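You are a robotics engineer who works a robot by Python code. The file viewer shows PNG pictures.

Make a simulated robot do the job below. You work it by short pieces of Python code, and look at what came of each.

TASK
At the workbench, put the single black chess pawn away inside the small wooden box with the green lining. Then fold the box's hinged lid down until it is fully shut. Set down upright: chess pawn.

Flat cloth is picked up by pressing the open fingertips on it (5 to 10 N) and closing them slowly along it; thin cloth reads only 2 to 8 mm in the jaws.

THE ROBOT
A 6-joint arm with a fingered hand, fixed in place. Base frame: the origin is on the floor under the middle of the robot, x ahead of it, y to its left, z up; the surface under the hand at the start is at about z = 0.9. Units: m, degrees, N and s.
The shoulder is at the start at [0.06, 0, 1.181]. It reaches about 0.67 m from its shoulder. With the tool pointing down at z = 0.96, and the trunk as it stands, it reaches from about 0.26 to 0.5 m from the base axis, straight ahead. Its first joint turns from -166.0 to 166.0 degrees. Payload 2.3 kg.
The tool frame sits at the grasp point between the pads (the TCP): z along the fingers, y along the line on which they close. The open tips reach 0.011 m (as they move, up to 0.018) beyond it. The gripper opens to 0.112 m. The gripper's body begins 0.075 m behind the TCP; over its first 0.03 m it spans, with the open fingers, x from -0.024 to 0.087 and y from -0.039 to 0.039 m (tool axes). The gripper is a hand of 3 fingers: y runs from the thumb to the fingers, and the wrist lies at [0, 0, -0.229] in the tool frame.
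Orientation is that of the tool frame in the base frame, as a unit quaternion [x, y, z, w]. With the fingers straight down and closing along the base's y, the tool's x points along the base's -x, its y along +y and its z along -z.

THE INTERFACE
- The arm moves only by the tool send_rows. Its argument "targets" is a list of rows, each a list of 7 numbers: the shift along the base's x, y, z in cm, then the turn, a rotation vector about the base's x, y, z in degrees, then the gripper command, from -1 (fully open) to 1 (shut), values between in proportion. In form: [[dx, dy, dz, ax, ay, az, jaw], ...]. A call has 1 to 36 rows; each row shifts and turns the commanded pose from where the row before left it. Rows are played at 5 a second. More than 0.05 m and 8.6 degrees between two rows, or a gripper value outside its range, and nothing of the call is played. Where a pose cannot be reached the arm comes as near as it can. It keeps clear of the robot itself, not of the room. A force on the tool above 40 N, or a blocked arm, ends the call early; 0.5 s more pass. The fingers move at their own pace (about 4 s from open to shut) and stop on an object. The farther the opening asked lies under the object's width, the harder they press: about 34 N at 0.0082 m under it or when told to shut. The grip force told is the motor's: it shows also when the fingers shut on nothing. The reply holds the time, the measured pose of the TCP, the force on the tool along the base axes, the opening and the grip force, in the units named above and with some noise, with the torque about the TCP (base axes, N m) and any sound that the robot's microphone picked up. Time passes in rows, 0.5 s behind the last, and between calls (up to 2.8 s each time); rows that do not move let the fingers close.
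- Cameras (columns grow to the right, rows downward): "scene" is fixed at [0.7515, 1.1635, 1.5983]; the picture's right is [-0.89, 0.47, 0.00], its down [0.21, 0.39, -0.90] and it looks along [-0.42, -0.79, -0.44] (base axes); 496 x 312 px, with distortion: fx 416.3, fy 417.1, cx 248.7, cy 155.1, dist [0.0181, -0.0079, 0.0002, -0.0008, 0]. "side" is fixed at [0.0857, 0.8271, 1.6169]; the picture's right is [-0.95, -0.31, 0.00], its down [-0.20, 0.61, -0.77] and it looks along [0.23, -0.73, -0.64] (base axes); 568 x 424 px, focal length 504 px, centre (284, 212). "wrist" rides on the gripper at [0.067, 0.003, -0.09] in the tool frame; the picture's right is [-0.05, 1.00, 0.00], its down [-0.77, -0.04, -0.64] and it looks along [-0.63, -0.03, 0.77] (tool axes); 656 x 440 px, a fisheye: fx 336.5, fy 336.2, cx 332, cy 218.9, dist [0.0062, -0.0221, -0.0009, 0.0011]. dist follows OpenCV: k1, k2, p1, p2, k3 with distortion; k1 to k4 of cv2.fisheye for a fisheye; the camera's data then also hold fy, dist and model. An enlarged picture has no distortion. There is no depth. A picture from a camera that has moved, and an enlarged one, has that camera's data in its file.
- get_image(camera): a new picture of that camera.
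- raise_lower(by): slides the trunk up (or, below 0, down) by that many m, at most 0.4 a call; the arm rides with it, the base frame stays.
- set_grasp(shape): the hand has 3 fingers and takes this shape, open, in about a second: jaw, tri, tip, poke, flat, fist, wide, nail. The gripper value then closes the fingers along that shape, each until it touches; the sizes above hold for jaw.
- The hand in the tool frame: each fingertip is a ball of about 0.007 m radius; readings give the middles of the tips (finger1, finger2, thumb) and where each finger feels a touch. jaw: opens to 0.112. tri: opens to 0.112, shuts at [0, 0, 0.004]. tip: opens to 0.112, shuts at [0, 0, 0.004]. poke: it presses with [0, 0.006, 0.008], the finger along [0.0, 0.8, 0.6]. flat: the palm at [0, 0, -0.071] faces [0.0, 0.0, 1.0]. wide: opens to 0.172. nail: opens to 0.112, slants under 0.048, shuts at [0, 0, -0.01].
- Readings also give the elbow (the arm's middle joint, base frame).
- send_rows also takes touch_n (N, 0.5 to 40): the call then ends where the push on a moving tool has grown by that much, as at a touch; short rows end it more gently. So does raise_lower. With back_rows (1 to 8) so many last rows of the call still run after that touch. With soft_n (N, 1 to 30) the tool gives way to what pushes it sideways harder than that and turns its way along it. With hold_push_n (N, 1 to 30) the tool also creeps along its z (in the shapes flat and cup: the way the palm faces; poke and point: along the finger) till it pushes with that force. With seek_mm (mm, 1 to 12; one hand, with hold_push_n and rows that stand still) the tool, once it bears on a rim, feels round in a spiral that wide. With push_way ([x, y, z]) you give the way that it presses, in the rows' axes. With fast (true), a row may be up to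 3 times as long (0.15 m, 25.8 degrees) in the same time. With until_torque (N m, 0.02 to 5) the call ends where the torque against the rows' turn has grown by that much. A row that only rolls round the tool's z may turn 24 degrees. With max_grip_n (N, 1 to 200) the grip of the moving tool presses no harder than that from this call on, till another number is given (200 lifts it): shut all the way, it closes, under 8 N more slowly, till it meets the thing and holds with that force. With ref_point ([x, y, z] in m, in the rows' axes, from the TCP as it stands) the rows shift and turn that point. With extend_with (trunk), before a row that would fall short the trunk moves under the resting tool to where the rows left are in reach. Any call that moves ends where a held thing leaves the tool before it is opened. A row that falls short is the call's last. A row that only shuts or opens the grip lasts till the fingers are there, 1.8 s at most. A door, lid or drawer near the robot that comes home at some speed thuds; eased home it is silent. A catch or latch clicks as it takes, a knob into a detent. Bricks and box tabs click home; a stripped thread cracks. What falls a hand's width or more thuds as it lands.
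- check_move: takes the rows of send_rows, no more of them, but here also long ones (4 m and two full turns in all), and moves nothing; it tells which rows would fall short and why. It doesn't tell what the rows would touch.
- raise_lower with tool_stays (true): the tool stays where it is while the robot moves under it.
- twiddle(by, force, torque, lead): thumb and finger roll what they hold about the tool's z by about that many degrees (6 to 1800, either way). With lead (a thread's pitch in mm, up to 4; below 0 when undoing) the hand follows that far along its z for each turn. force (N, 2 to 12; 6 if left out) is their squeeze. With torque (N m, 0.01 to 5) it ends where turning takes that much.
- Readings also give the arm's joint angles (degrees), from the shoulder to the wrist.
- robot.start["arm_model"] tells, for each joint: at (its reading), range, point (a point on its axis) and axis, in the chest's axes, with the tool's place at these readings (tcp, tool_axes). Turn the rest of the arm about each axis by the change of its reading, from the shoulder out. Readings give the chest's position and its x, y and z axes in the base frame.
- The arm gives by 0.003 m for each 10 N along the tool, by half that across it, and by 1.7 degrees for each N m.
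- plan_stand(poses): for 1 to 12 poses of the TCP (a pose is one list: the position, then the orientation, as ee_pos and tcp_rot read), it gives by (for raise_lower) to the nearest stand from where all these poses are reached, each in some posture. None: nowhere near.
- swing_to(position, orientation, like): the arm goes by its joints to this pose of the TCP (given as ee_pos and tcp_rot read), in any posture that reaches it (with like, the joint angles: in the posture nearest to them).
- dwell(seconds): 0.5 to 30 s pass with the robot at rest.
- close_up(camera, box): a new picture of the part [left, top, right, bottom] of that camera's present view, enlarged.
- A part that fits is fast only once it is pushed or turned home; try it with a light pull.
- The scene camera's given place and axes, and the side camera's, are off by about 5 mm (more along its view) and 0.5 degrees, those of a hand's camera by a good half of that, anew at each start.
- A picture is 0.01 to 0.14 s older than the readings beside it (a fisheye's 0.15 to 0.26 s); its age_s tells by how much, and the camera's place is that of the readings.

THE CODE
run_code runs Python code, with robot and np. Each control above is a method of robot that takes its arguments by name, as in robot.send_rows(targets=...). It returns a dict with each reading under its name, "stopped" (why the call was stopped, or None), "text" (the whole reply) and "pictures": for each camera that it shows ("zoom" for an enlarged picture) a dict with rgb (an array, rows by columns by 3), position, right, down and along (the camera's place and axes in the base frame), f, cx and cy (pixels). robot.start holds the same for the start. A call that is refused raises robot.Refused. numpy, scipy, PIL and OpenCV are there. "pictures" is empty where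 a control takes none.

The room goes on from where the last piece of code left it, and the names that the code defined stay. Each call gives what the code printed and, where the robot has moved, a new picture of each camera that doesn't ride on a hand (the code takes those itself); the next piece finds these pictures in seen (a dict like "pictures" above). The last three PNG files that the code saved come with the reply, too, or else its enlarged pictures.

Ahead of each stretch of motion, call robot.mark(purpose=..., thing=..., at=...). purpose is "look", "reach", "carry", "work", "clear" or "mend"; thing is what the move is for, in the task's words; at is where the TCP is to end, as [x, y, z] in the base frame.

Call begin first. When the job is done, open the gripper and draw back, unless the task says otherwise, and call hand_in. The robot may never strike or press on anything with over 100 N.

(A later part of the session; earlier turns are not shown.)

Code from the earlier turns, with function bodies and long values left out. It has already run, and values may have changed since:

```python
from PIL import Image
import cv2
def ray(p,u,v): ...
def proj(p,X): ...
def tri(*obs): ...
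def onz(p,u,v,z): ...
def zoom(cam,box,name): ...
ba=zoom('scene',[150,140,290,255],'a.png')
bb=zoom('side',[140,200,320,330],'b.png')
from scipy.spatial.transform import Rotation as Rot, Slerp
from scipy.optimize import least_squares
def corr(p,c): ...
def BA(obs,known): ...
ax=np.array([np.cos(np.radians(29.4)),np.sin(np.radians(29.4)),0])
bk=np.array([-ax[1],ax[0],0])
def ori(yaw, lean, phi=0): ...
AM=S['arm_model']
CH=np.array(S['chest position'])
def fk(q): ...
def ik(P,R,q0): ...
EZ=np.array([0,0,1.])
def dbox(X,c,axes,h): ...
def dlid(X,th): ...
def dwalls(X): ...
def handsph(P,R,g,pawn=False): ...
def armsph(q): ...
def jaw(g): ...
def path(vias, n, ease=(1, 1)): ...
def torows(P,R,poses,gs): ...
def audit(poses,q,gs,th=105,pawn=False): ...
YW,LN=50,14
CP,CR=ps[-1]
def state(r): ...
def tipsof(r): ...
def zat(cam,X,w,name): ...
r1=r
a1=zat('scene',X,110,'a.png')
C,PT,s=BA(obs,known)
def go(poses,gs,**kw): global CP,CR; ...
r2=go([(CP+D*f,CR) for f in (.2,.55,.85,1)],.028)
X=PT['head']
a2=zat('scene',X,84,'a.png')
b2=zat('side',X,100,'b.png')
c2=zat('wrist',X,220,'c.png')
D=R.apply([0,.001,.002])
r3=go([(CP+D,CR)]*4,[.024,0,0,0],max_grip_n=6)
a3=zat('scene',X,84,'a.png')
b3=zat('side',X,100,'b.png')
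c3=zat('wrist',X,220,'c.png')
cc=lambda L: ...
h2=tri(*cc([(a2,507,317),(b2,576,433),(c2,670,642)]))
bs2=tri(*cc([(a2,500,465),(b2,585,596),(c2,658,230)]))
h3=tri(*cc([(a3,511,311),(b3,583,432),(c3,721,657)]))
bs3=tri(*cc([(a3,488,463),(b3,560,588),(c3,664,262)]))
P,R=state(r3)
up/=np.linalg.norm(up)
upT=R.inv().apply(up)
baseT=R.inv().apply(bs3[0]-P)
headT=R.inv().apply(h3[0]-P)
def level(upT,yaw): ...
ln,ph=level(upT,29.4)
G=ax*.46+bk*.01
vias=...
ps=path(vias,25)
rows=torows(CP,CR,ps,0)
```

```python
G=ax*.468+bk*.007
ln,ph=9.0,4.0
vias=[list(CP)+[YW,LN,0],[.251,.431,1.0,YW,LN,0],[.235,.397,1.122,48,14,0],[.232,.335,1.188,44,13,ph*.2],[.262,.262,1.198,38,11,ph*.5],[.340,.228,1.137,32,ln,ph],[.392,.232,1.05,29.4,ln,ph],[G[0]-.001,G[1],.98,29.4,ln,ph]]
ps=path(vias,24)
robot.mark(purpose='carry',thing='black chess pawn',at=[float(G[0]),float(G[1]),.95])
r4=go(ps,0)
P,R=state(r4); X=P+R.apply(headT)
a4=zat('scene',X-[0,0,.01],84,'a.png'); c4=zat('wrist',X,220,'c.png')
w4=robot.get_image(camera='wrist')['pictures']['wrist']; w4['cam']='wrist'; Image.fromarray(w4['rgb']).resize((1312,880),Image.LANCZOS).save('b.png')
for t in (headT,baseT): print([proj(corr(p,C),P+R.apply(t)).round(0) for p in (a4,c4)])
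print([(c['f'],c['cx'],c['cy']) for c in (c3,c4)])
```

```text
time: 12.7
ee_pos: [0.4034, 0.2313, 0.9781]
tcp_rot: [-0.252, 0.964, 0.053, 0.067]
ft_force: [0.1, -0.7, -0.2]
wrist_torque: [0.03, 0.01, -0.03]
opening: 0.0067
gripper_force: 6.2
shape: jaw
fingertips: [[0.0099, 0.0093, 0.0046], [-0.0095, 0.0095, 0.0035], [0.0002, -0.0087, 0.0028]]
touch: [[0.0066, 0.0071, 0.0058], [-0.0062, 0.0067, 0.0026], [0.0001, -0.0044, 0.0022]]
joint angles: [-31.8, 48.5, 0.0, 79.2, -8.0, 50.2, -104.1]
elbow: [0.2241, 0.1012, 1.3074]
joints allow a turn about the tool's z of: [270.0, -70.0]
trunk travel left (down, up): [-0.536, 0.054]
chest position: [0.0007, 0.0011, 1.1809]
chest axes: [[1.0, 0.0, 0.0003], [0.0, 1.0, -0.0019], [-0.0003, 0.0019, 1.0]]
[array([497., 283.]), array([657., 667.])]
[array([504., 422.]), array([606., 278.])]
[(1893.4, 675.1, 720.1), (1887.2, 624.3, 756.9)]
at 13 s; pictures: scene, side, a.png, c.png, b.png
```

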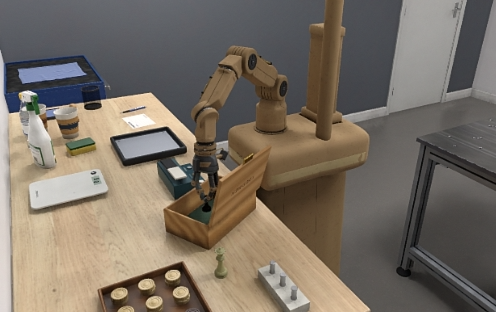

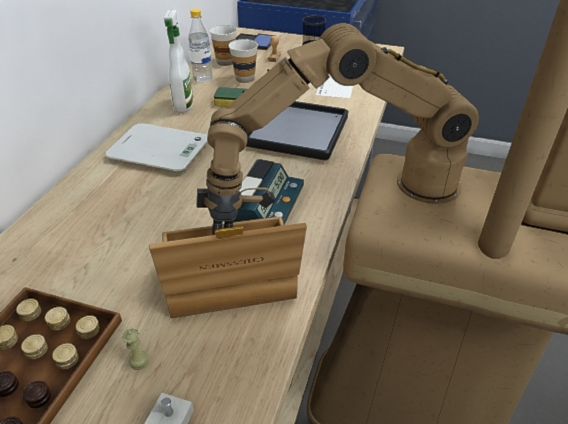

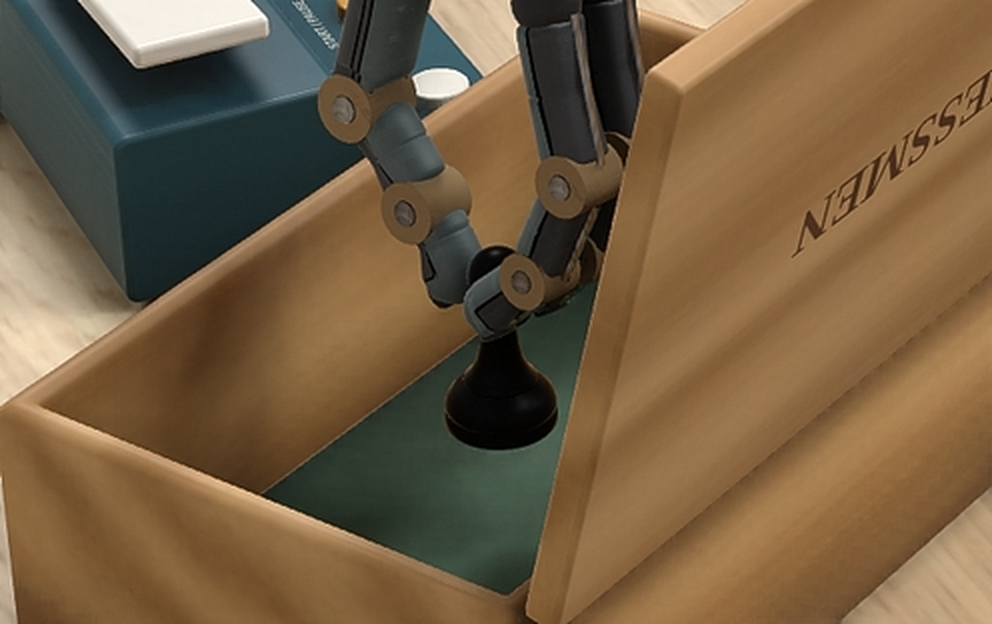

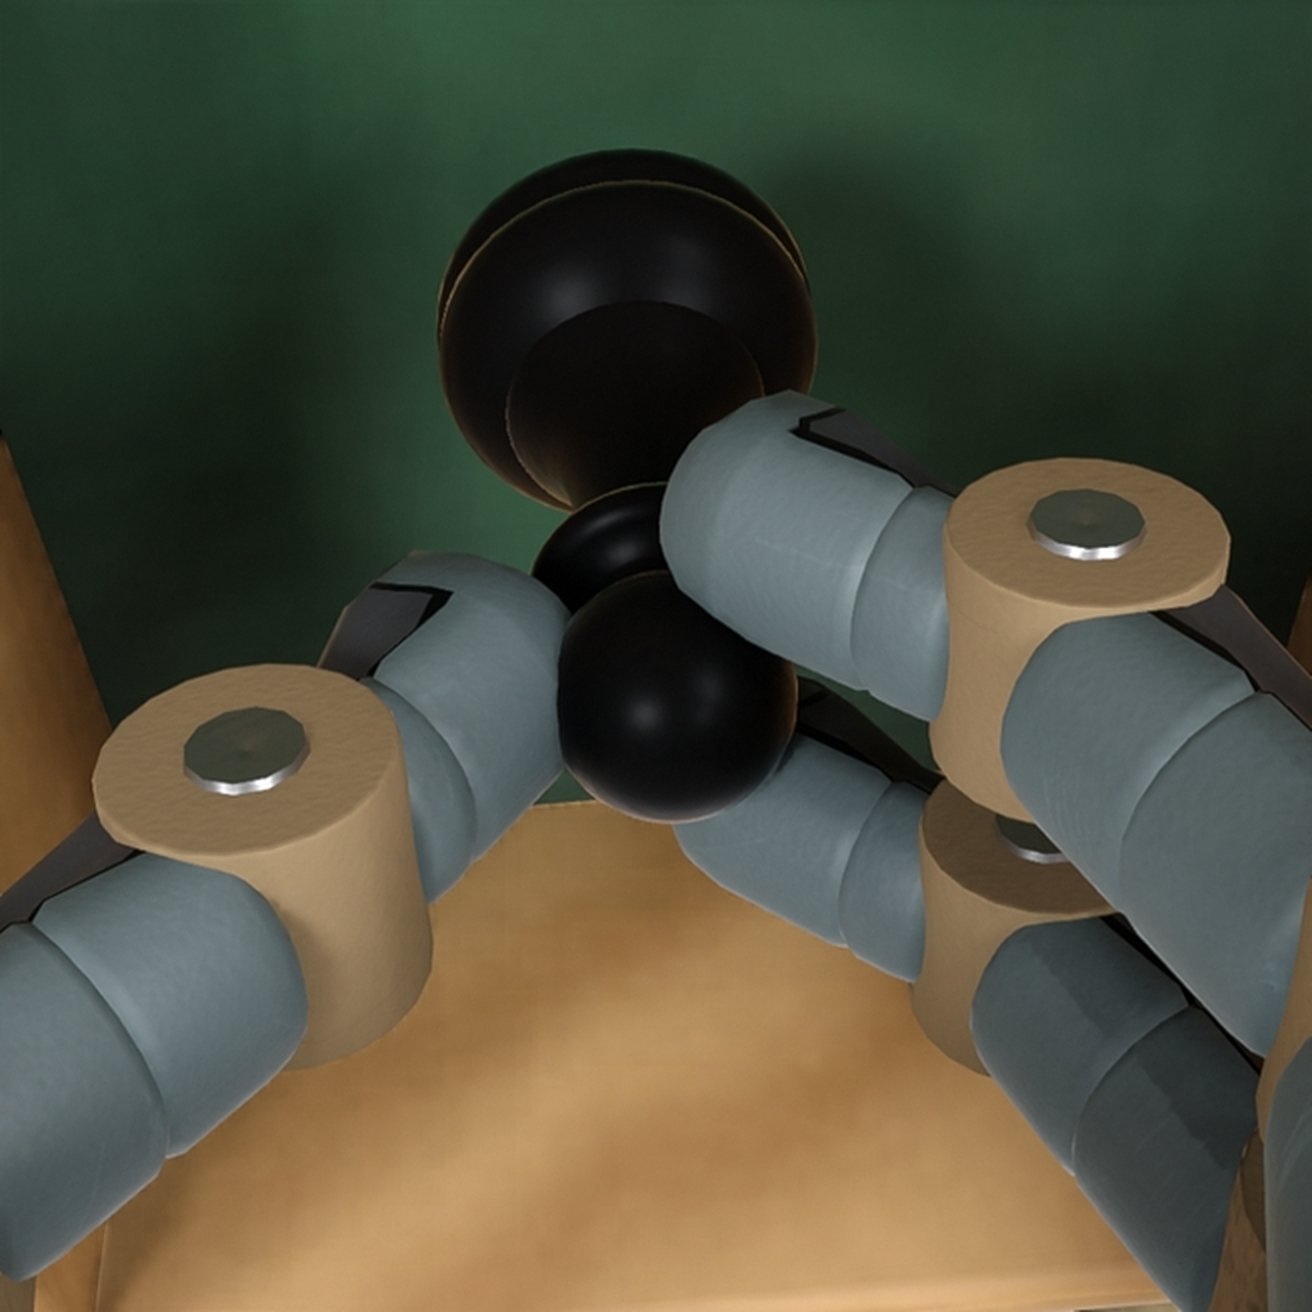

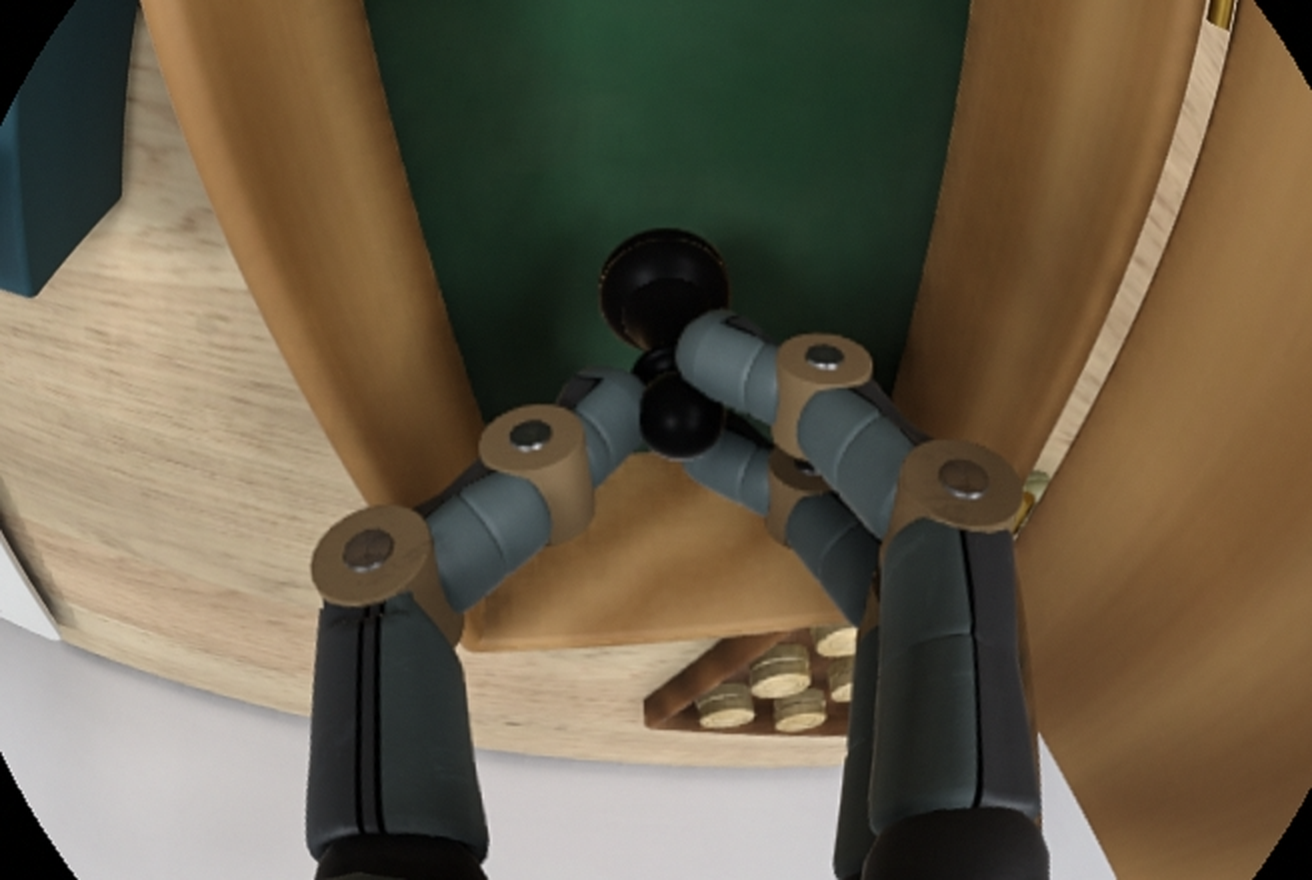

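```python
def onplane(p,u,v,n,c):
    o,d=ray(corr(p,C),u,v); return (o+d*(c-o@n)/(d@n)).round(4)
print(onplane(c4,560,802,ax,.558),onplane(a4,262,493,bk,-.0494),onplane(a4,478,338,bk,-.0494))
for z in (.906,.909,.912):
    print(z,[round(float(onz(corr(w4,C),u/2,v/2,z)@bk),4) for u,v in((364,2),(480,412),(970,2),(895,395))],[round(float(onz(corr(a4,C),u,v,z)@bk),4) for u,v in((262,493),(478,338))], round(float(onz(corr(c4,C),560,802,z)@ax),4))
h4=tri(*cc([(a4,497,276),(c4,677,696)])); bs4=tri(*cc([(a4,502,417),(c4,624,320)])); print(h4,bs4)
up=h4[0]-bs4[0]; up/=np.linalg.norm(up); print(up, level(R.inv().apply(up),29.4), CP-P)
```

```text
[0.4872 0.2721 0.9081] [0.4521 0.1981 0.9119] [0.3791 0.1569 0.9106]
0.906 [-0.0511, -0.0513, 0.0816, 0.0832] [-0.0554, -0.0541] 0.5604
0.909 [-0.0499, -0.0501, 0.08, 0.0816] [-0.0523, -0.0511] 0.5569
0.912 [-0.0489, -0.049, 0.0783, 0.0799] [-0.0493, -0.048] 0.5534
(array([0.4021, 0.2349, 0.9792]), [0.0003, 0.0003]) (array([0.4034, 0.2356, 0.9407]), [0.0, 0.0])
[-0.03374143 -0.01816846  0.99926544] [6.78770699 3.96984461] [-0.00010826  0.00454145  0.0019    ]
at 13 s; pictures: none, as the robot has not moved
```

```python
dz=np.cumsum([5,5,5,5,4,2]+[1.3]*8)/1000
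Rn=ori(29.4,7.0,4.0); sl=Slerp([0,1],Rot.concatenate([CR,Rn]))
ps=[(CP-EZ*d,sl(min(1,(i+1)/4))) for i,d in enumerate(dz)]
robot.mark(purpose='carry',thing='black chess pawn',at=[.403,.234,.949])
r5=go(ps,0,touch_n=1.5)
P,R=state(r5); X=P+R.apply(headT)
a5=zat('scene',X-[0,0,.01],84,'a.png'); c5=zat('wrist',X,220,'c.png')
```

```text
time: 15.8
ee_pos: [0.4035, 0.2331, 0.9483]
tcp_rot: [-0.25, 0.966, 0.048, 0.053]
ft_force: [-0.6, 0.4, 0.9]
wrist_torque: [0.0, -0.01, -0.02]
opening: 0.0068
gripper_force: 6.4
shape: jaw
fingertips: [[0.0099, 0.0093, 0.0046], [-0.0095, 0.0095, 0.0035], [0.0002, -0.0087, 0.0028]]
touch: [[0.0056, 0.0066, 0.0067], [-0.0065, 0.0073, 0.0023], [0.0001, -0.0044, 0.002]]
joint angles: [-32.0, 54.9, 0.0, 75.3, -7.7, 49.5, -103.8]
elbow: [0.2328, 0.1113, 1.2888]
joints allow a turn about the tool's z of: [270.0, -60.0]
trunk travel left (down, up): [-0.536, 0.054]
chest position: [0.0006, 0.0011, 1.1808]
chest axes: [[1.0, 0.0, 0.0003], [0.0, 1.0, -0.0019], [-0.0003, 0.0019, 1.0]]
stopped in row 13: the force on the tool changed by as much as was asked; the commanded pose now lies on the row's line, as far along as the tool got
at 16 s; pictures: scene, side, a.png, c.png
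```

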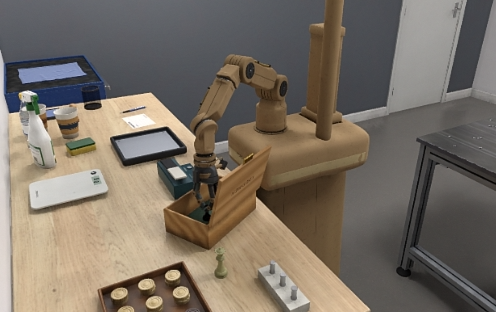

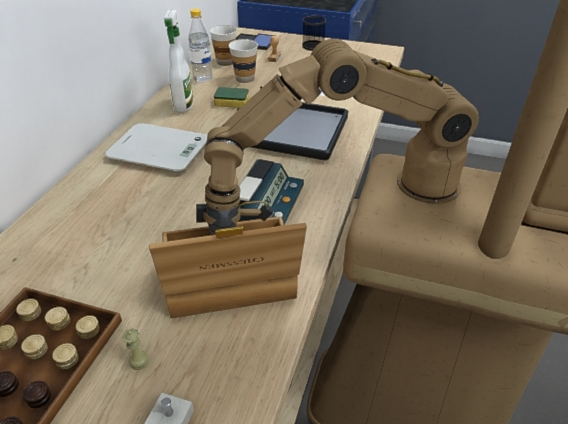

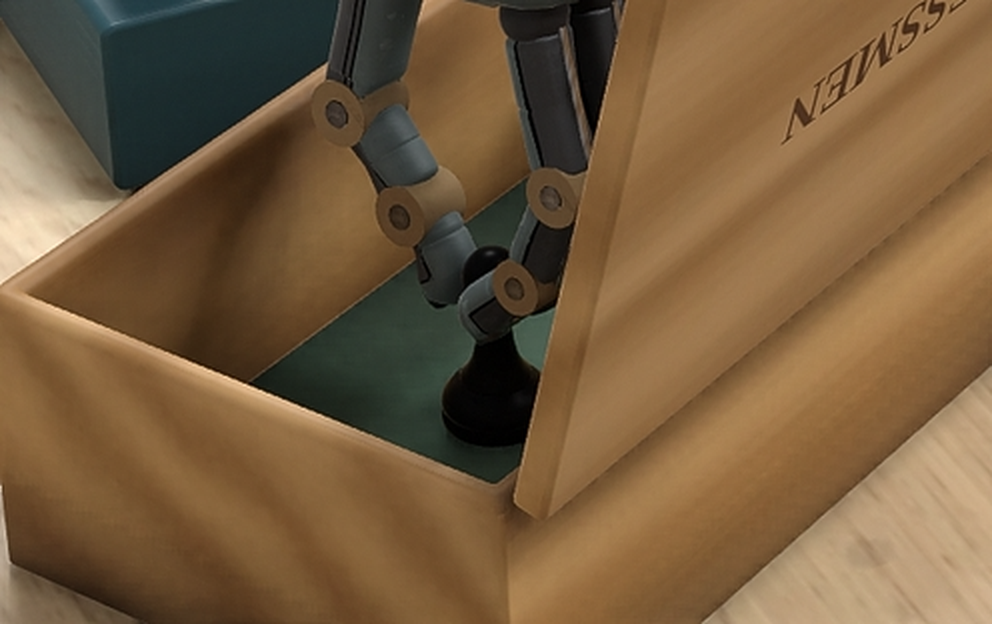

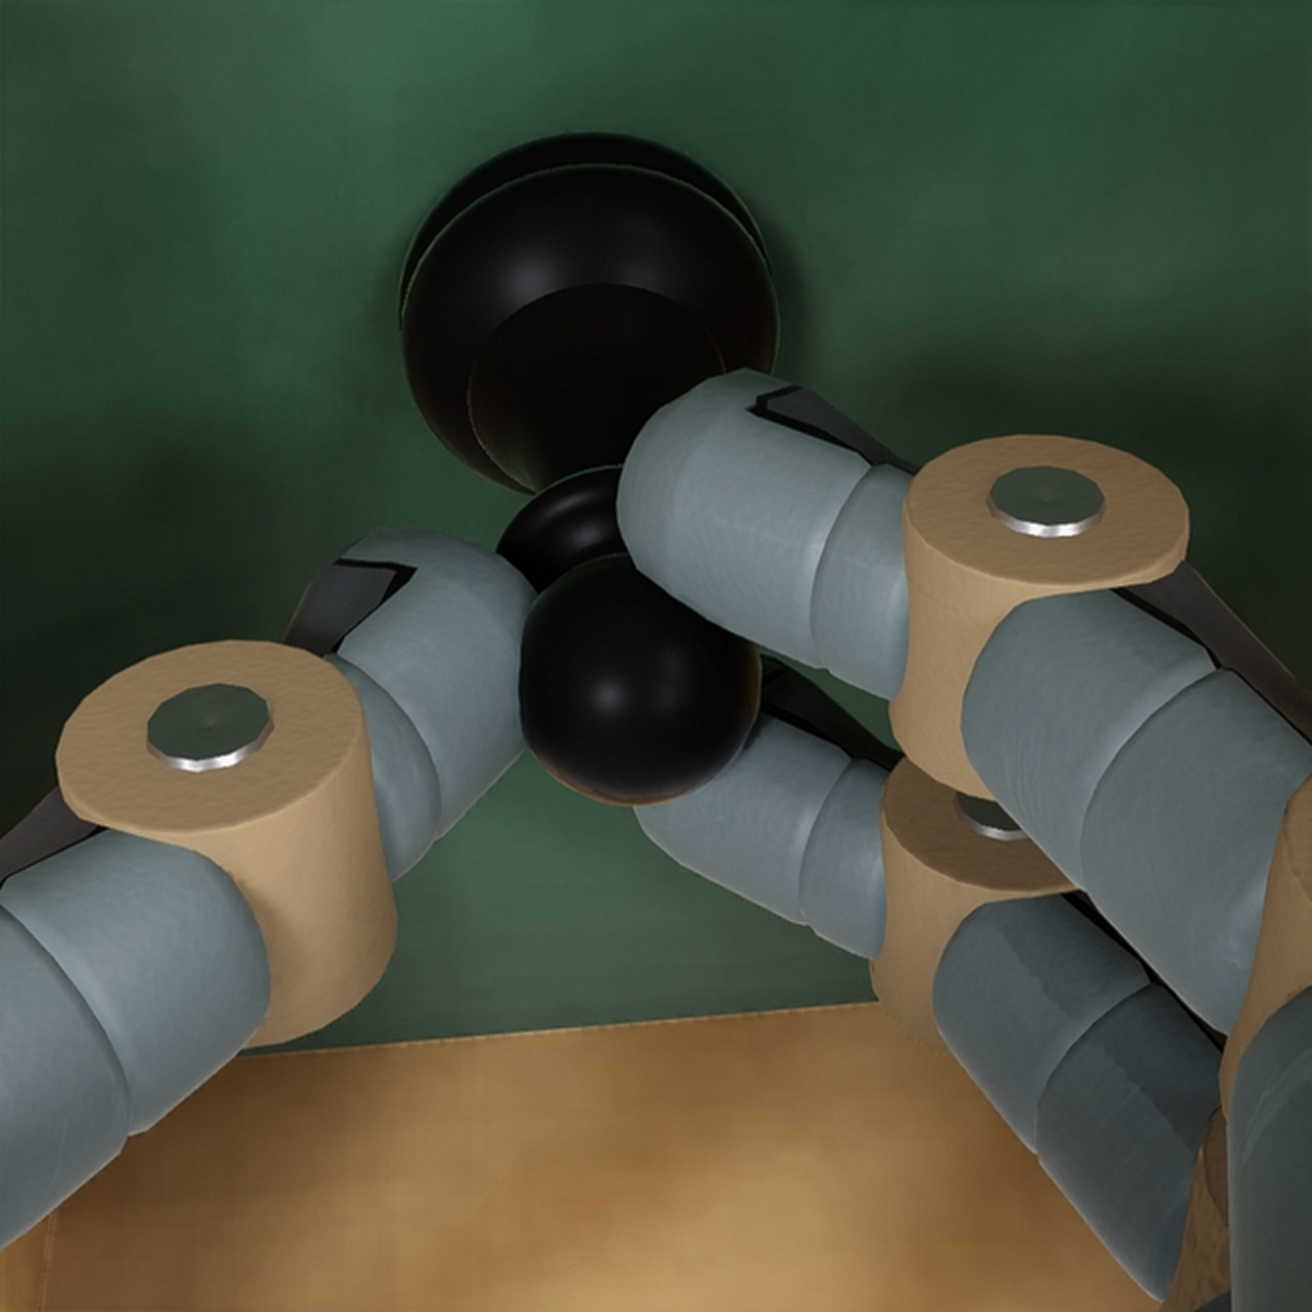

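```python
def toolpt(p,r,u,v,x):
    P,R=state(r); n=R.apply([1,0,0]); X=onplane(p,u,v,n,P@n+x); return R.inv().apply(X-P)[1:].round(4)
FG={}
for g,p,r,th,fi in((.005,a3,r3,[(337,150),(413,256)],[(664,207),(600,314)]),(.0275,a2,r2,[(302,132),(362,245)],[(688,199),(641,313)]),(.0355,a1,r1,[(349,106),(391,196)],[(661,156),(630,246)])):
    T=[toolpt(p,r,*x,-.01) for x in th]+[np.array([-g/2-.0075,.0032])]; F=[toolpt(p,r,*x,-.019) for x in fi]+[np.array([g/2+.0068,.0042])]
    FG[g]=np.array([T,F]); print(g,FG[g].tolist())
print('clock',tri(*cc([(ba,245,250),(bb,551,43)])),tri(*cc([(ba,252,320),(bb,560,156)])),tri(*cc([(ba,313,198),(bb,686,14)])))
def fg(g):
    ks=sorted(FG); A=np.array([FG[k] for k in ks]); return np.apply_along_axis(lambda v:np.interp(g,ks,v),0,A)
def fsph(P,R,g):
    T,F=fg(g); out=[]
    for J,xs,rad in((T,[0],(.0095,.009,.0075)),(F,[-.01,.01],(.009,.008,.007))):
        L=[]
        for x in xs:
            for i in (0,1):
                for s in np.linspace(0,1,12):
                    y,z=J[i]*(1-s)+J[i+1]*s; L.append((x,y,z,rad[i]*(1-s)+rad[i+1]*s))
        L=np.array(L); out.append((P+R.apply(L[:,:3]),L[:,3]))
    return out
HB,HZ=.0915,.9755
def lidframe(th):
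    t=np.radians(th); return ax*.452+bk*HB+EZ*HZ, -bk*np.cos(t)+EZ*np.sin(t), bk*np.sin(t)+EZ*np.cos(t)
from scipy.optimize import brentq
def cage(th,phi,g,rT,lean=12,gapT=0):
    h,u,n=lidframe(th); R=ori(29.4,lean,phi); tt=R.apply([0,-g/2-.0075,.0032])
    def f(nT):
        (X,rr),_=fsph(h+u*rT+n*nT-tt,R,g); return (dlid(X,th)-rr).min()-gapT
    nT=brentq(f,-.05,.002); P=h+u*rT+n*nT-tt
    (X,rr),(Y,ry)=fsph(P,R,g)
    return P,R,nT,(dlid(Y,th)-ry).min(),(dwalls(X)-rr).min(),(Y[-1]-h)@u
for th,phi,g,rT in((105,4,.026,.152),(105,4,.014,.153),(90,9,.014,.155),(75,15,.014,.156),(60,21,.014,.157),(45,27,.014,.157),(45,27,.018,.157),(30,33,.018,.158),(30,33,.024,.158),(15,39,.024,.159),(0,45,.024,.161),(0,45,.028,.161)):
    P_,R_,nT,sl_,wc,rF=cage(th,phi,g,rT); W=P_+R_.apply([0,0,-.229])
    print(th,phi,g,P_.round(4),'nT %.4f slack %.4f wall %.4f rF %.3f reach %.3f'%(nT,sl_,wc,rF,np.linalg.norm(W-CH-AM['point'][1])), ik(P_,R_,r5['joint angles'])[0].round(0), fsph(P_,R_,g)[0][0][[0,12,23]].round(3).tolist() if th==0 else '')
ta=zat('scene',np.array([.325,.343,1.13]),83,'a.png'); tb=zat('side',np.array([.325,.343,1.13]),95,'b.png')
h,u,n=lidframe(105.1)
for p,nm in((ta,'a.png'),(tb,'b.png')):
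    im=p['rgb'].copy()
    for a in(-.02,.02):
        for r_ in(.151,.167):
            for n_ in(.002,.006):
                cv2.circle(im,tuple(int(x) for x in proj(corr(p,C),h+ax*a+u*r_+n*n_).round()),2,(255,0,0),-1)
    Image.fromarray(im).save(nm)
```

```text
0.005 [[[-0.0371, -0.0346], [-0.0192, -0.0127], [-0.01, 0.0032]], [[0.034, -0.0344], [0.0224, -0.0087], [0.0093, 0.0042]]]
0.0275 [[[-0.044, -0.0371], [-0.0294, -0.0131], [-0.021249999999999998, 0.0032]], [[0.0397, -0.0362], [0.0319, -0.0094], [0.02055, 0.0042]]]
0.0355 [[[-0.0456, -0.0394], [-0.032, -0.0144], [-0.025249999999999998, 0.0032]], [[0.0425, -0.0386], [0.0362, -0.0115], [0.02455, 0.0042]]]
clock (array([0.4488, 0.0897, 0.9528]), [0.0001, 0.0001]) (array([0.4486, 0.0916, 0.9068]), [0.0012, 0.0012]) (array([0.4041, 0.0803, 0.9691]), [0.0003, 0.0003])
105 4 0.026 [0.3226 0.3469 1.1288] nT -0.0074 slack 0.0173 wall 0.1460 rF 0.162 reach 0.422 [-53.  41.   0.  52. -27.  89. -91.] 
105 4 0.014 [0.3253 0.3421 1.1293] nT -0.0072 slack 0.0062 wall 0.1470 rF 0.159 reach 0.420 [-53.  40.   0.  53. -27.  88. -92.] 
90 9 0.014 [0.3446 0.3078 1.1359] nT -0.0063 slack 0.0081 wall 0.1485 rF 0.156 reach 0.405 [-44.  33.   0.  64. -17.  81. -99.] 
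75 15 0.014 [0.3643 0.2729 1.1315] nT -0.0056 slack 0.0078 wall 0.1471 rF 0.153 reach 0.391 [ -34.   30.    0.   72.   -7.   76. -110.] 
60 21 0.014 [0.3831 0.2396 1.1168] nT -0.0055 slack 0.0070 wall 0.1386 rF 0.150 reach 0.382 [ -24.   31.    0.   77.    3.   75. -123.] 
45 27 0.014 [0.3991 0.2112 1.092 ] nT -0.0055 slack 0.0055 wall 0.1037 rF 0.145 reach 0.379 [ -16.   35.    0.   79.   11.   75. -136.] 
45 27 0.018 [0.3982 0.2127 1.0929] nT -0.0055 slack 0.0093 wall 0.1037 rF 0.144 reach 0.379 [ -16.   35.    0.   79.   11.   75. -135.] 
30 33 0.018 [0.411  0.19   1.0609] nT -0.0060 slack 0.0064 wall 0.0673 rF 0.141 reach 0.381 [  -9.   43.    0.   77.   17.   77. -147.] 
30 33 0.024 [0.4098 0.1921 1.0624] nT -0.0062 slack 0.0116 wall 0.0672 rF 0.138 reach 0.381 [ -10.   42.    0.   78.   17.   77. -146.] 
15 39 0.024 [0.4182 0.1773 1.024 ] nT -0.0076 slack 0.0066 wall 0.0280 rF 0.134 reach 0.389 [  -5.   52.    0.   74.   22.   79. -156.] 
0 45 0.024 [0.4216 0.1711 0.983 ] nT -0.0085 slack 0.0014 wall 0.0046 rF 0.132 reach 0.401 [  -1.   64.    0.   66.   25.   83. -163.] [[0.442, 0.119, 0.978], [0.433, 0.145, 0.972], [0.428, 0.161, 0.967]]
0 45 0.028 [0.421  0.1723 0.9842] nT -0.0087 slack 0.0040 wall 0.0046 rF 0.129 reach 0.400 [  -2.   63.    0.   67.   25.   83. -163.] [[0.442, 0.119, 0.979], [0.433, 0.145, 0.972], [0.428, 0.161, 0.967]]
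at 16 s; pictures: a.png, b.png
```

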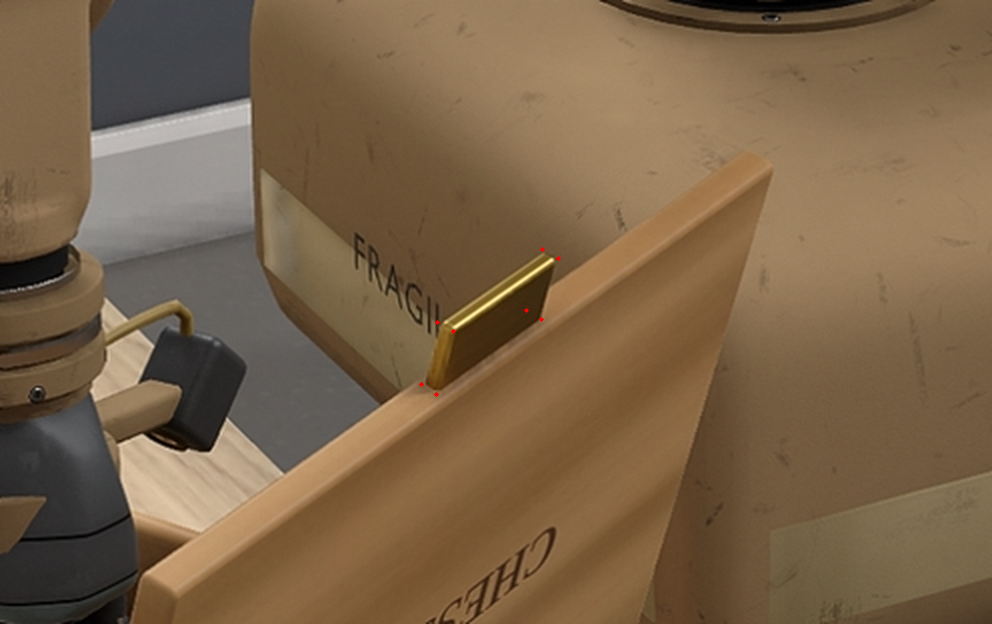

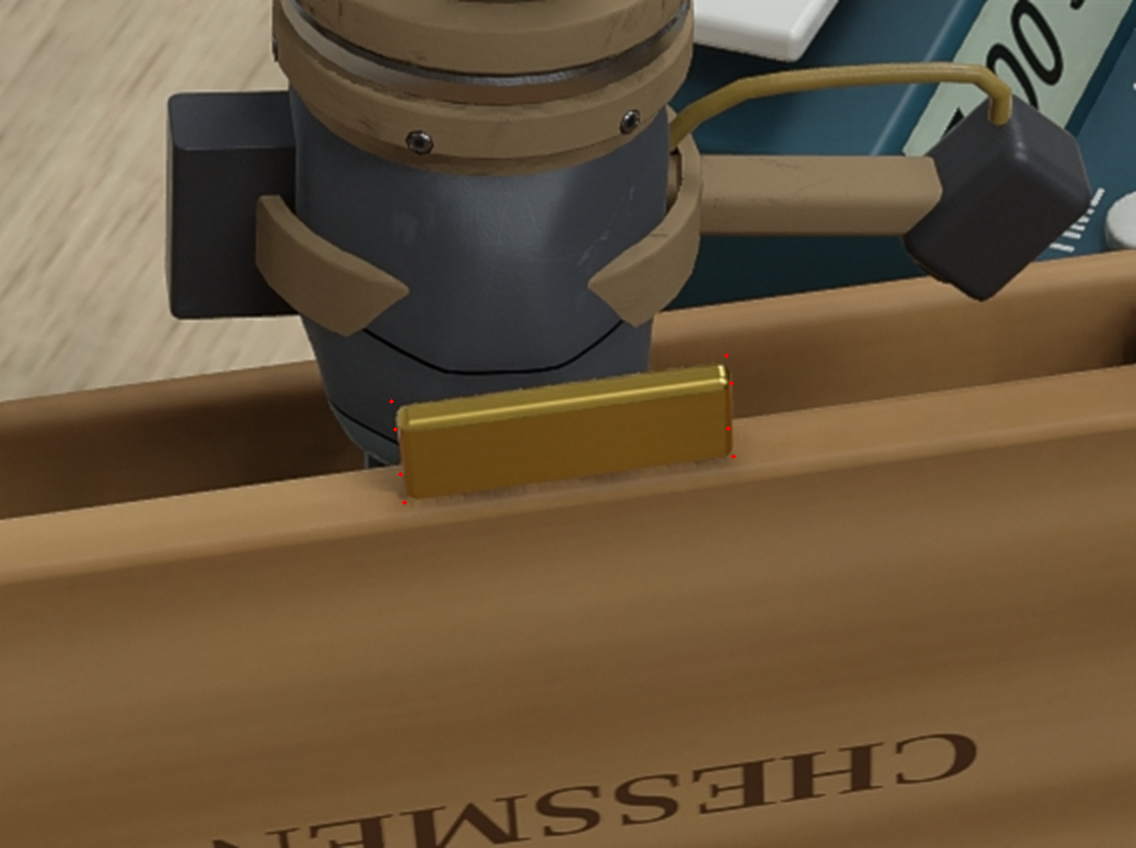

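```python
CR=Rn; CP=np.array([ps[-1][0][0],ps[-1][0][1],0.9483])
def arcpar(th):
    phi=np.interp(th,[0,105],[38,7]); lean=np.interp(th,[0,105],[8,12]); rT=np.interp(th,[0,20,60,105],[.1605,.158,.156,.151])
    return phi,lean,rT
phi,lean,rT=arcpar(105)
Pg,Rg,*o=cage(105,phi,.028,rT,lean,gapT=.009); print(Pg,Pg@ax,Pg@bk,o)
ab=lambda a,b,z:list(ax*a+bk*b+EZ*z)
vias=[list(CP)+[29.4,7,4],list(CP+[-.002,0,.045])+[29.4,7.5,4],ab(.46,.035,1.09)+[29.4,10,6],ab(.454,.085,1.150)+[29.4,12,7],ab(.452,.118,1.163)+[29.4,12,7],ab(Pg@ax,.137,1.152)+[29.4,12,7],list(Pg)+[29.4,12,7]]
psU=path(vias,17)
q=audit(psU,r5['joint angles'],.028)
arc=[];gs=[]
for th in np.linspace(105,0,16)[1:]:
    phi,lean,rT=arcpar(th); g=.014 if th>50 else .018 if th>30 else .024
    P_,R_,*o=cage(th,phi,g,rT,lean); arc.append((P_,R_)); gs.append(g); print(round(th),g,np.round(o,4))
audit(arc,q,gs,th=list(np.linspace(105,0,16)[1:]))
rows=torows(CP,CR,psU+arc,.028)
print(np.round([[np.linalg.norm(r[:3]),np.linalg.norm(r[3:6])] for r in rows],1).T)
print(robot.check_move(targets=rows)['text'])
```

```text
[0.32664139 0.33970038 1.13135225] 0.45133468258938325 0.13560218207826424 [-0.016500000000000025, np.float64(0.009330459784035641), np.float64(0.145621462659739), np.float64(0.16401121260969048)]
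[0.403 0.236 0.953] reach 0.388 err 0.0 [ -32.   55.    0.   74.   -9.   51. -104.] lid 0.049 arm 0.105 wall 0.018
[0.403 0.236 0.965] reach 0.387 err 0.0 [ -32.   53.    0.   74.   -9.   53. -104.] lid 0.052 arm 0.110 wall 0.022
[0.402 0.236 0.987] reach 0.387 err 0.0 [ -33.   50.    0.   75.  -10.   57. -105.] lid 0.056 arm 0.119 wall 0.030
[0.4   0.237 1.008] reach 0.387 err 0.0 [ -33.   46.    0.   74.  -12.   60. -105.] lid 0.059 arm 0.128 wall 0.041
[0.397 0.24  1.03 ] reach 0.388 err 0.0 [ -33.   43.    0.   74.  -12.   63. -106.] lid 0.061 arm 0.139 wall 0.058
[0.394 0.244 1.051] reach 0.389 err 0.0 [ -34.   41.    0.   73.  -13.   67. -106.] lid 0.061 arm 0.151 wall 0.077
[0.389 0.249 1.071] reach 0.391 err 0.0 [ -34.   38.    0.   72.  -14.   70. -106.] lid 0.059 arm 0.162 wall 0.092
[0.383 0.256 1.09 ] reach 0.394 err 0.0 [ -36.   36.    0.   70.  -15.   74. -106.] lid 0.055 arm 0.173 wall 0.108
[0.377 0.265 1.108] reach 0.398 err 0.0 [ -37.   35.    0.   68.  -17.   77. -105.] lid 0.050 arm 0.183 wall 0.124
[0.369 0.276 1.125] reach 0.402 err 0.0 [ -39.   34.    0.   66.  -18.   80. -104.] lid 0.041 arm 0.192 wall 0.141
[0.36  0.288 1.141] reach 0.407 err 0.0 [ -41.   33.    0.   63.  -20.   84. -102.] lid 0.031 arm 0.200 wall 0.155
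[0.35  0.302 1.155] reach 0.416 err 0.0 [ -44.   35.    0.   57.  -23.   90. -101.] lid 0.021 arm 0.208 wall 0.167
[0.339 0.319 1.163] reach 0.423 err 0.0 [ -47.   37.    0.   51.  -26.   94. -100.] lid 0.017 arm 0.211 wall 0.175
[0.328 0.337 1.157] reach 0.426 err 0.0 [-50.  39.   0.  48. -26.  94. -97.] lid 0.016 arm 0.201 wall 0.171
[0.325 0.342 1.144] reach 0.422 err 0.0 [-51.  39.   0.  52. -25.  90. -94.] lid 0.011 arm 0.188 wall 0.159
[0.326 0.34  1.135] reach 0.417 err 0.0 [-51.  38.   0.  56. -23.  86. -93.] lid 0.009 arm 0.179 wall 0.149
[0.327 0.34  1.131] reach 0.416 err 0.0 [-51.  38.   0.  57. -22.  85. -93.] lid 0.009 arm 0.176 wall 0.146
98 0.014 [-0.0075  0.0063  0.1456  0.1572]
91 0.014 [-0.0073  0.0067  0.1462  0.1556]
84 0.014 [-0.0071  0.0066  0.1459  0.154 ]
77 0.014 [-0.0068  0.0066  0.1455  0.1524]
70 0.014 [-0.0064  0.0067  0.1451  0.1507]
63 0.014 [-0.0059  0.0068  0.1442  0.1492]
56 0.014 [-0.0055  0.0065  0.129   0.1474]
49 0.018 [-0.0055  0.0095  0.113   0.1443]
42 0.018 [-0.0055  0.0084  0.0965  0.1421]
35 0.018 [-0.0061  0.0064  0.0791  0.1401]
28 0.024 [-0.0072  0.0088  0.0612  0.135 ]
21 0.024 [-0.0081  0.0059  0.0426  0.1328]
14 0.024 [-0.0089  0.0029  0.0241  0.1312]
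7 0.024 [-0.0096 -0.0003  0.0078  0.1299]
0 0.024 [-0.0103 -0.0036  0.0041  0.1289]
[0.335 0.325 1.132] reach 0.409 err 0.0 [-47.  36.   0.  61. -18.  82. -96.] lid -0.000 arm 0.172 wall 0.145
[0.344 0.309 1.134] reach 0.404 err 0.0 [ -43.   34.    0.   65.  -15.   80. -100.] lid -0.000 arm 0.172 wall 0.146
[0.353 0.293 1.134] reach 0.399 err 0.0 [ -39.   32.    0.   68.  -11.   79. -105.] lid -0.000 arm 0.172 wall 0.146
[0.362 0.277 1.131] reach 0.395 err 0.0 [ -35.   31.    0.   70.   -7.   79. -110.] lid -0.000 arm 0.172 wall 0.145
[0.371 0.261 1.126] reach 0.392 err 0.0 [ -31.   32.    0.   72.   -4.   78. -115.] lid -0.000 arm 0.171 wall 0.145
[0.379 0.246 1.119] reach 0.390 err 0.0 [ -27.   32.    0.   73.   -1.   78. -120.] lid -0.000 arm 0.171 wall 0.142
[0.387 0.232 1.11 ] reach 0.388 err 0.0 [ -23.   34.    0.   74.    2.   78. -125.] lid -0.000 arm 0.171 wall 0.129
[0.394 0.22  1.1  ] reach 0.387 err 0.0 [ -20.   35.    0.   74.    5.   78. -130.] lid 0.000 arm 0.171 wall 0.113
[0.401 0.208 1.086] reach 0.387 err 0.0 [ -16.   38.    0.   74.    7.   78. -135.] lid -0.001 arm 0.171 wall 0.097
[0.407 0.198 1.071] reach 0.388 err 0.0 [ -13.   41.    0.   74.   10.   79. -139.] lid -0.001 arm 0.171 wall 0.079
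[0.411 0.191 1.056] reach 0.390 err 0.0 [ -11.   44.    0.   73.   12.   79. -143.] lid -0.001 arm 0.170 wall 0.061
[0.415 0.183 1.038] reach 0.392 err 0.0 [  -9.   48.    0.   72.   13.   79. -147.] lid -0.001 arm 0.169 wall 0.043
[0.418 0.178 1.019] reach 0.396 err 0.0 [  -7.   53.    0.   70.   15.   80. -150.] lid -0.001 arm 0.169 wall 0.024
[0.42  0.174 0.999] reach 0.400 err 0.0 [  -6.   57.    0.   67.   17.   80. -153.] lid -0.001 arm 0.169 wall 0.007
[0.421 0.173 0.98 ] reach 0.405 err 0.0 [  -5.   62.    0.   64.   18.   81. -156.] lid -0.003 arm 0.169 wall 0.004
[[0.4 1.3 2.1 2.2 2.2 2.2 2.2 2.1 2.1 2.1 2.2 2.2 2.2 2.2 1.4 1.  0.3 1.7
  1.9 1.9 1.9 1.9 1.8 1.9 1.7 1.9 2.  1.7 2.  2.  2.  2. ]
 [0.  0.1 0.3 0.4 0.6 0.8 0.8 0.7 0.7 0.8 0.6 0.1 0.  0.  0.  0.  0.  2.1
  2.1 2.1 2.1 2.1 2.1 2.1 2.1 2.1 2.1 2.1 2.1 2.1 2.1 2.1]]
every row is in reach
fingertips at the last pose, as now bent (base frame): [[0.408, 0.175, 0.982], [0.426, 0.183, 0.984], [0.425, 0.166, 0.973]]
at 16 s; pictures: scene, side
```

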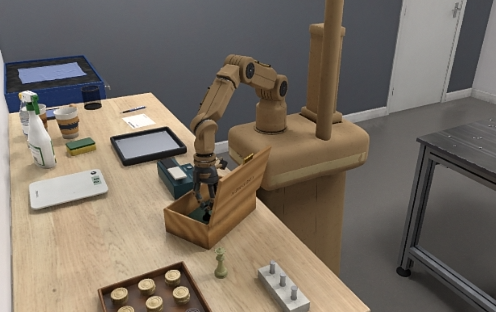

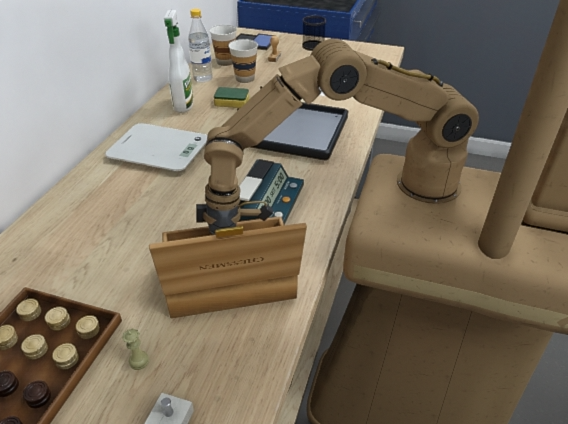

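```python
robot.mark(purpose='clear',thing='black chess pawn',at=[.401,.235,1.0])
ps=[(CP,CR)]+[(CP+np.array([-.002,0,.052])*f,CR) for f in (.1,.38,.74,1)]
r6=go(ps,.028)
X=np.array([.403,.235,.935])
a6=zat('scene',X+[0,0,.02],90,'a.png'); c6=zat('wrist',X,300,'c.png')
print(CP-state(r6)[0])
```

```text
time: 17.8
ee_pos: [0.4018, 0.2313, 0.9993]
tcp_rot: [-0.251, 0.965, 0.05, 0.05]
ft_force: [-0.2, 0.5, 0.9]
wrist_torque: [0.03, -0.02, -0.01]
opening: 0.0277
gripper_force: 0.0
shape: jaw
fingertips: [[0.01, 0.0206, 0.0048], [-0.0099, 0.0208, 0.0032], [0.0007, -0.0221, 0.0044]]
joint angles: [-31.8, 47.4, 0.0, 75.0, -10.8, 59.0, -106.1]
elbow: [0.2218, 0.0984, 1.3126]
joints allow a turn about the tool's z of: [270.0, -60.0]
trunk travel left (down, up): [-0.536, 0.054]
chest position: [0.0006, 0.0011, 1.1808]
chest axes: [[1.0, 0.0, 0.0003], [0.0, 1.0, -0.0018], [-0.0003, 0.0018, 1.0]]
[-0.00050826  0.00454145  0.001     ]
at 18 s; pictures: scene, side, a.png, c.png
```

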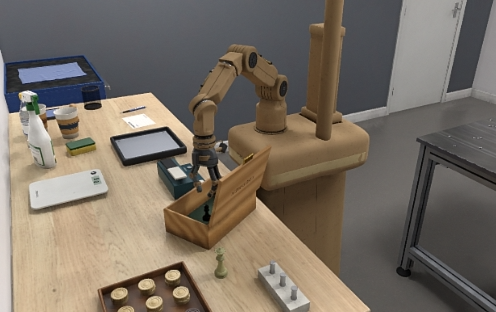

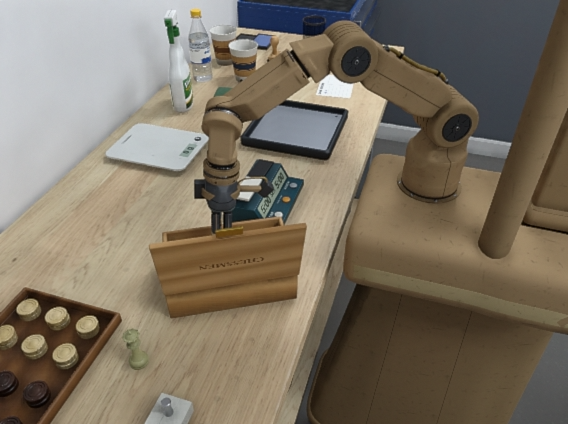

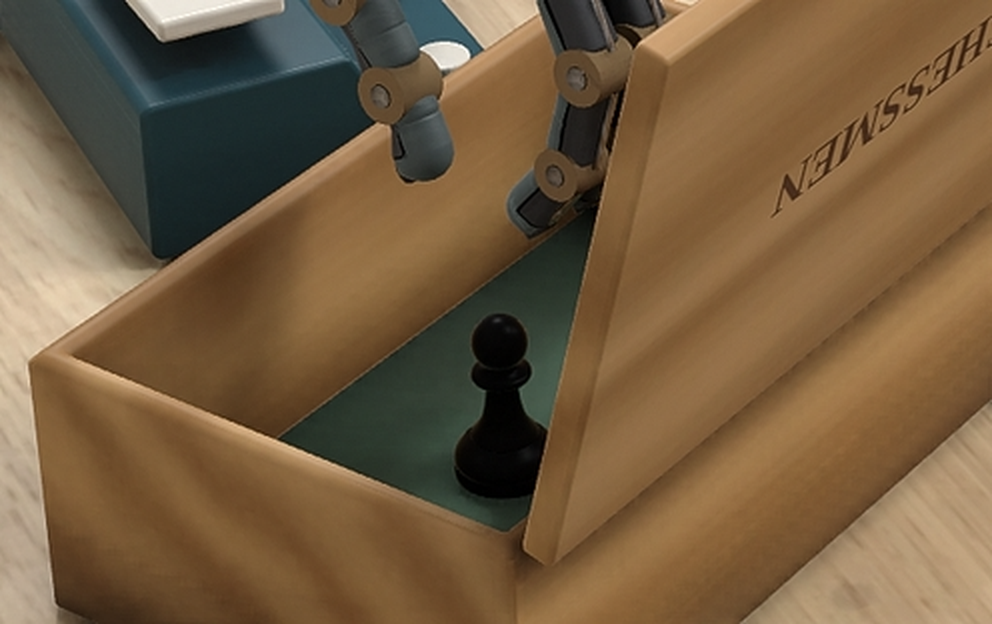

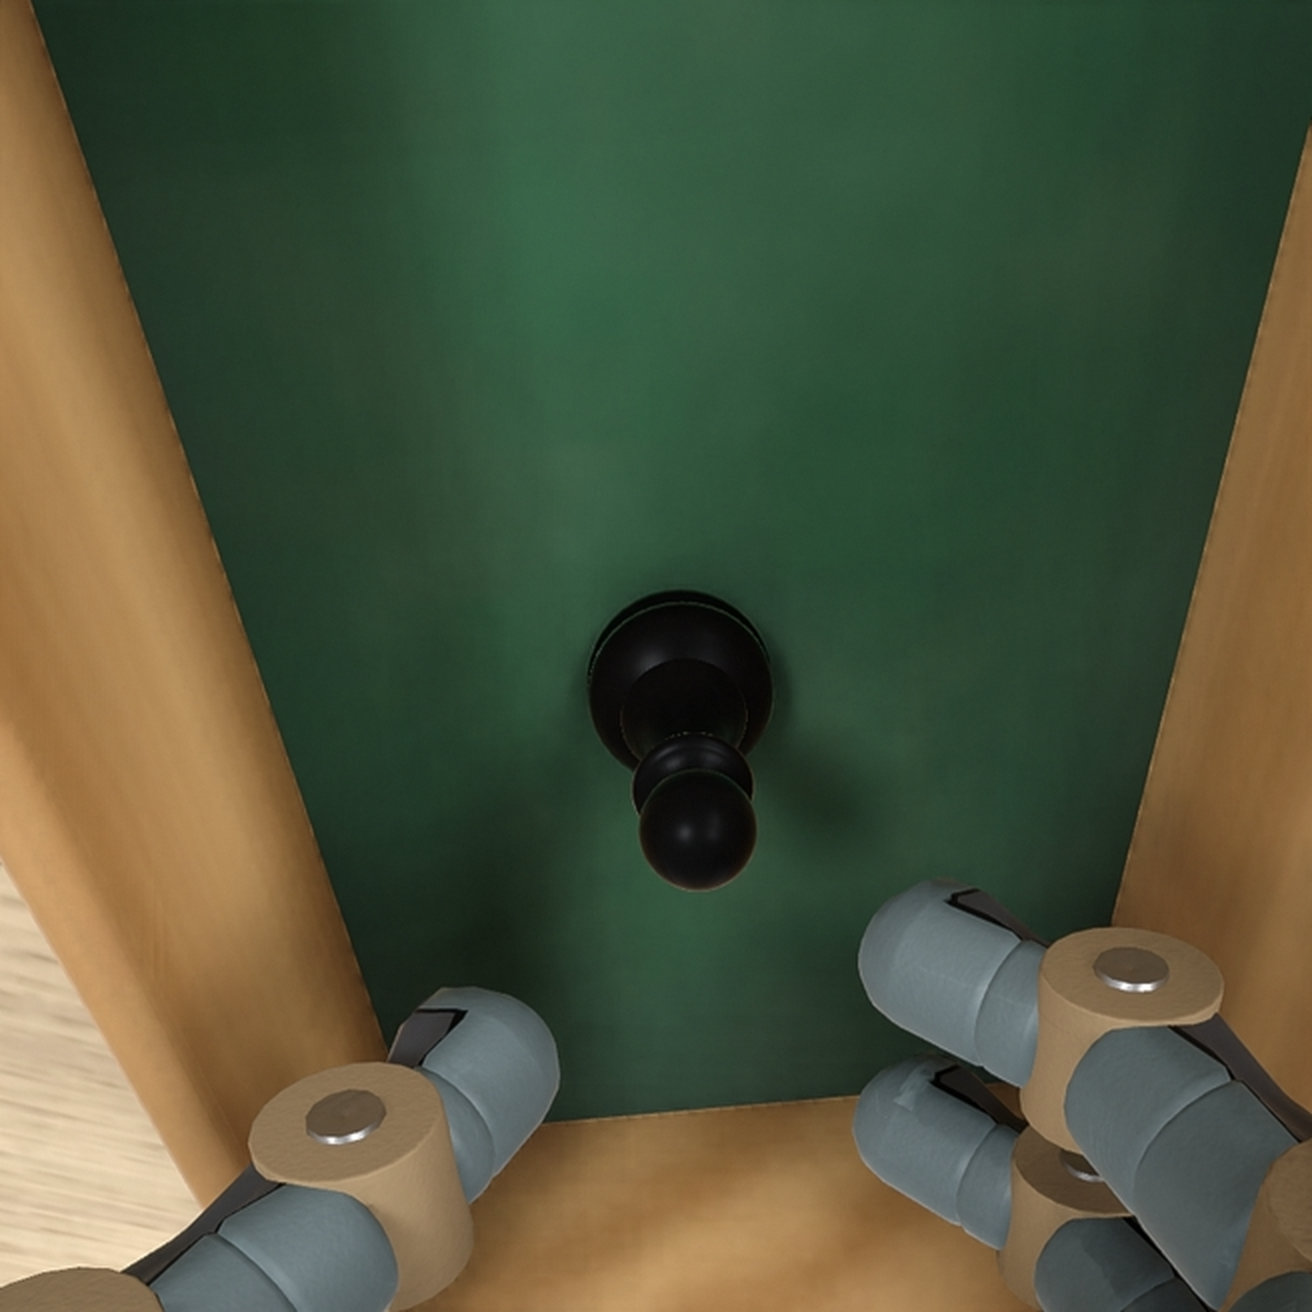

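```python
CP=CP-np.array([-.0008,.003,.0007])
vias=[list(CP)+[29.4,7,4],ab(.46,.035,1.09)+[29.4,10,6],ab(.454,.085,1.150)+[29.4,12,7],ab(.452,.118,1.163)+[29.4,12,7],ab(Pg@ax,.136,1.152)+[29.4,12,7],list(Pg)+[29.4,12,7]]
ps=path(vias,13)
robot.mark(purpose='reach',thing="box's hinged lid",at=[float(x) for x in Pg])
r7=go(ps,.028)
P,R=state(r7); print(CP-P)
a7=zat('scene',P,90,'a.png'); b7=zat('side',P,110,'b.png'); c7=zat('wrist',P,300,'c.png')
(X,rr),(Y,ry)=fsph(P,R,.028); print((dlid(X,105.1)-rr).min(),(dlid(Y,105.1)-ry).min())
```

```text
time: 20.8
ee_pos: [0.3253, 0.3407, 1.1328]
tcp_rot: [-0.245, 0.962, 0.085, 0.087]
ft_force: [-0.5, 0.3, -0.3]
wrist_torque: [-0.03, 0.02, 0.01]
opening: 0.0277
gripper_force: 0.0
shape: jaw
fingertips: [[0.01, 0.0206, 0.0048], [-0.0099, 0.0208, 0.0032], [-0.0003, -0.0228, 0.0026]]
joint angles: [-50.6, 37.3, 0.0, 57.9, -22.1, 84.0, -92.7]
elbow: [0.1599, 0.1259, 1.3459]
joints allow a turn about the tool's z of: [260.0, -80.0]
trunk travel left (down, up): [-0.536, 0.054]
chest position: [0.0003, 0.0014, 1.1809]
chest axes: [[1.0, 0.0, 0.0006], [0.0, 1.0, -0.0021], [-0.0006, 0.0021, 1.0]]
[ 0.00134139 -0.00099962 -0.00144775]
0.008278214846205143 0.010306569977986898
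at 21 s; pictures: scene, side, a.png, b.png, c.png
```

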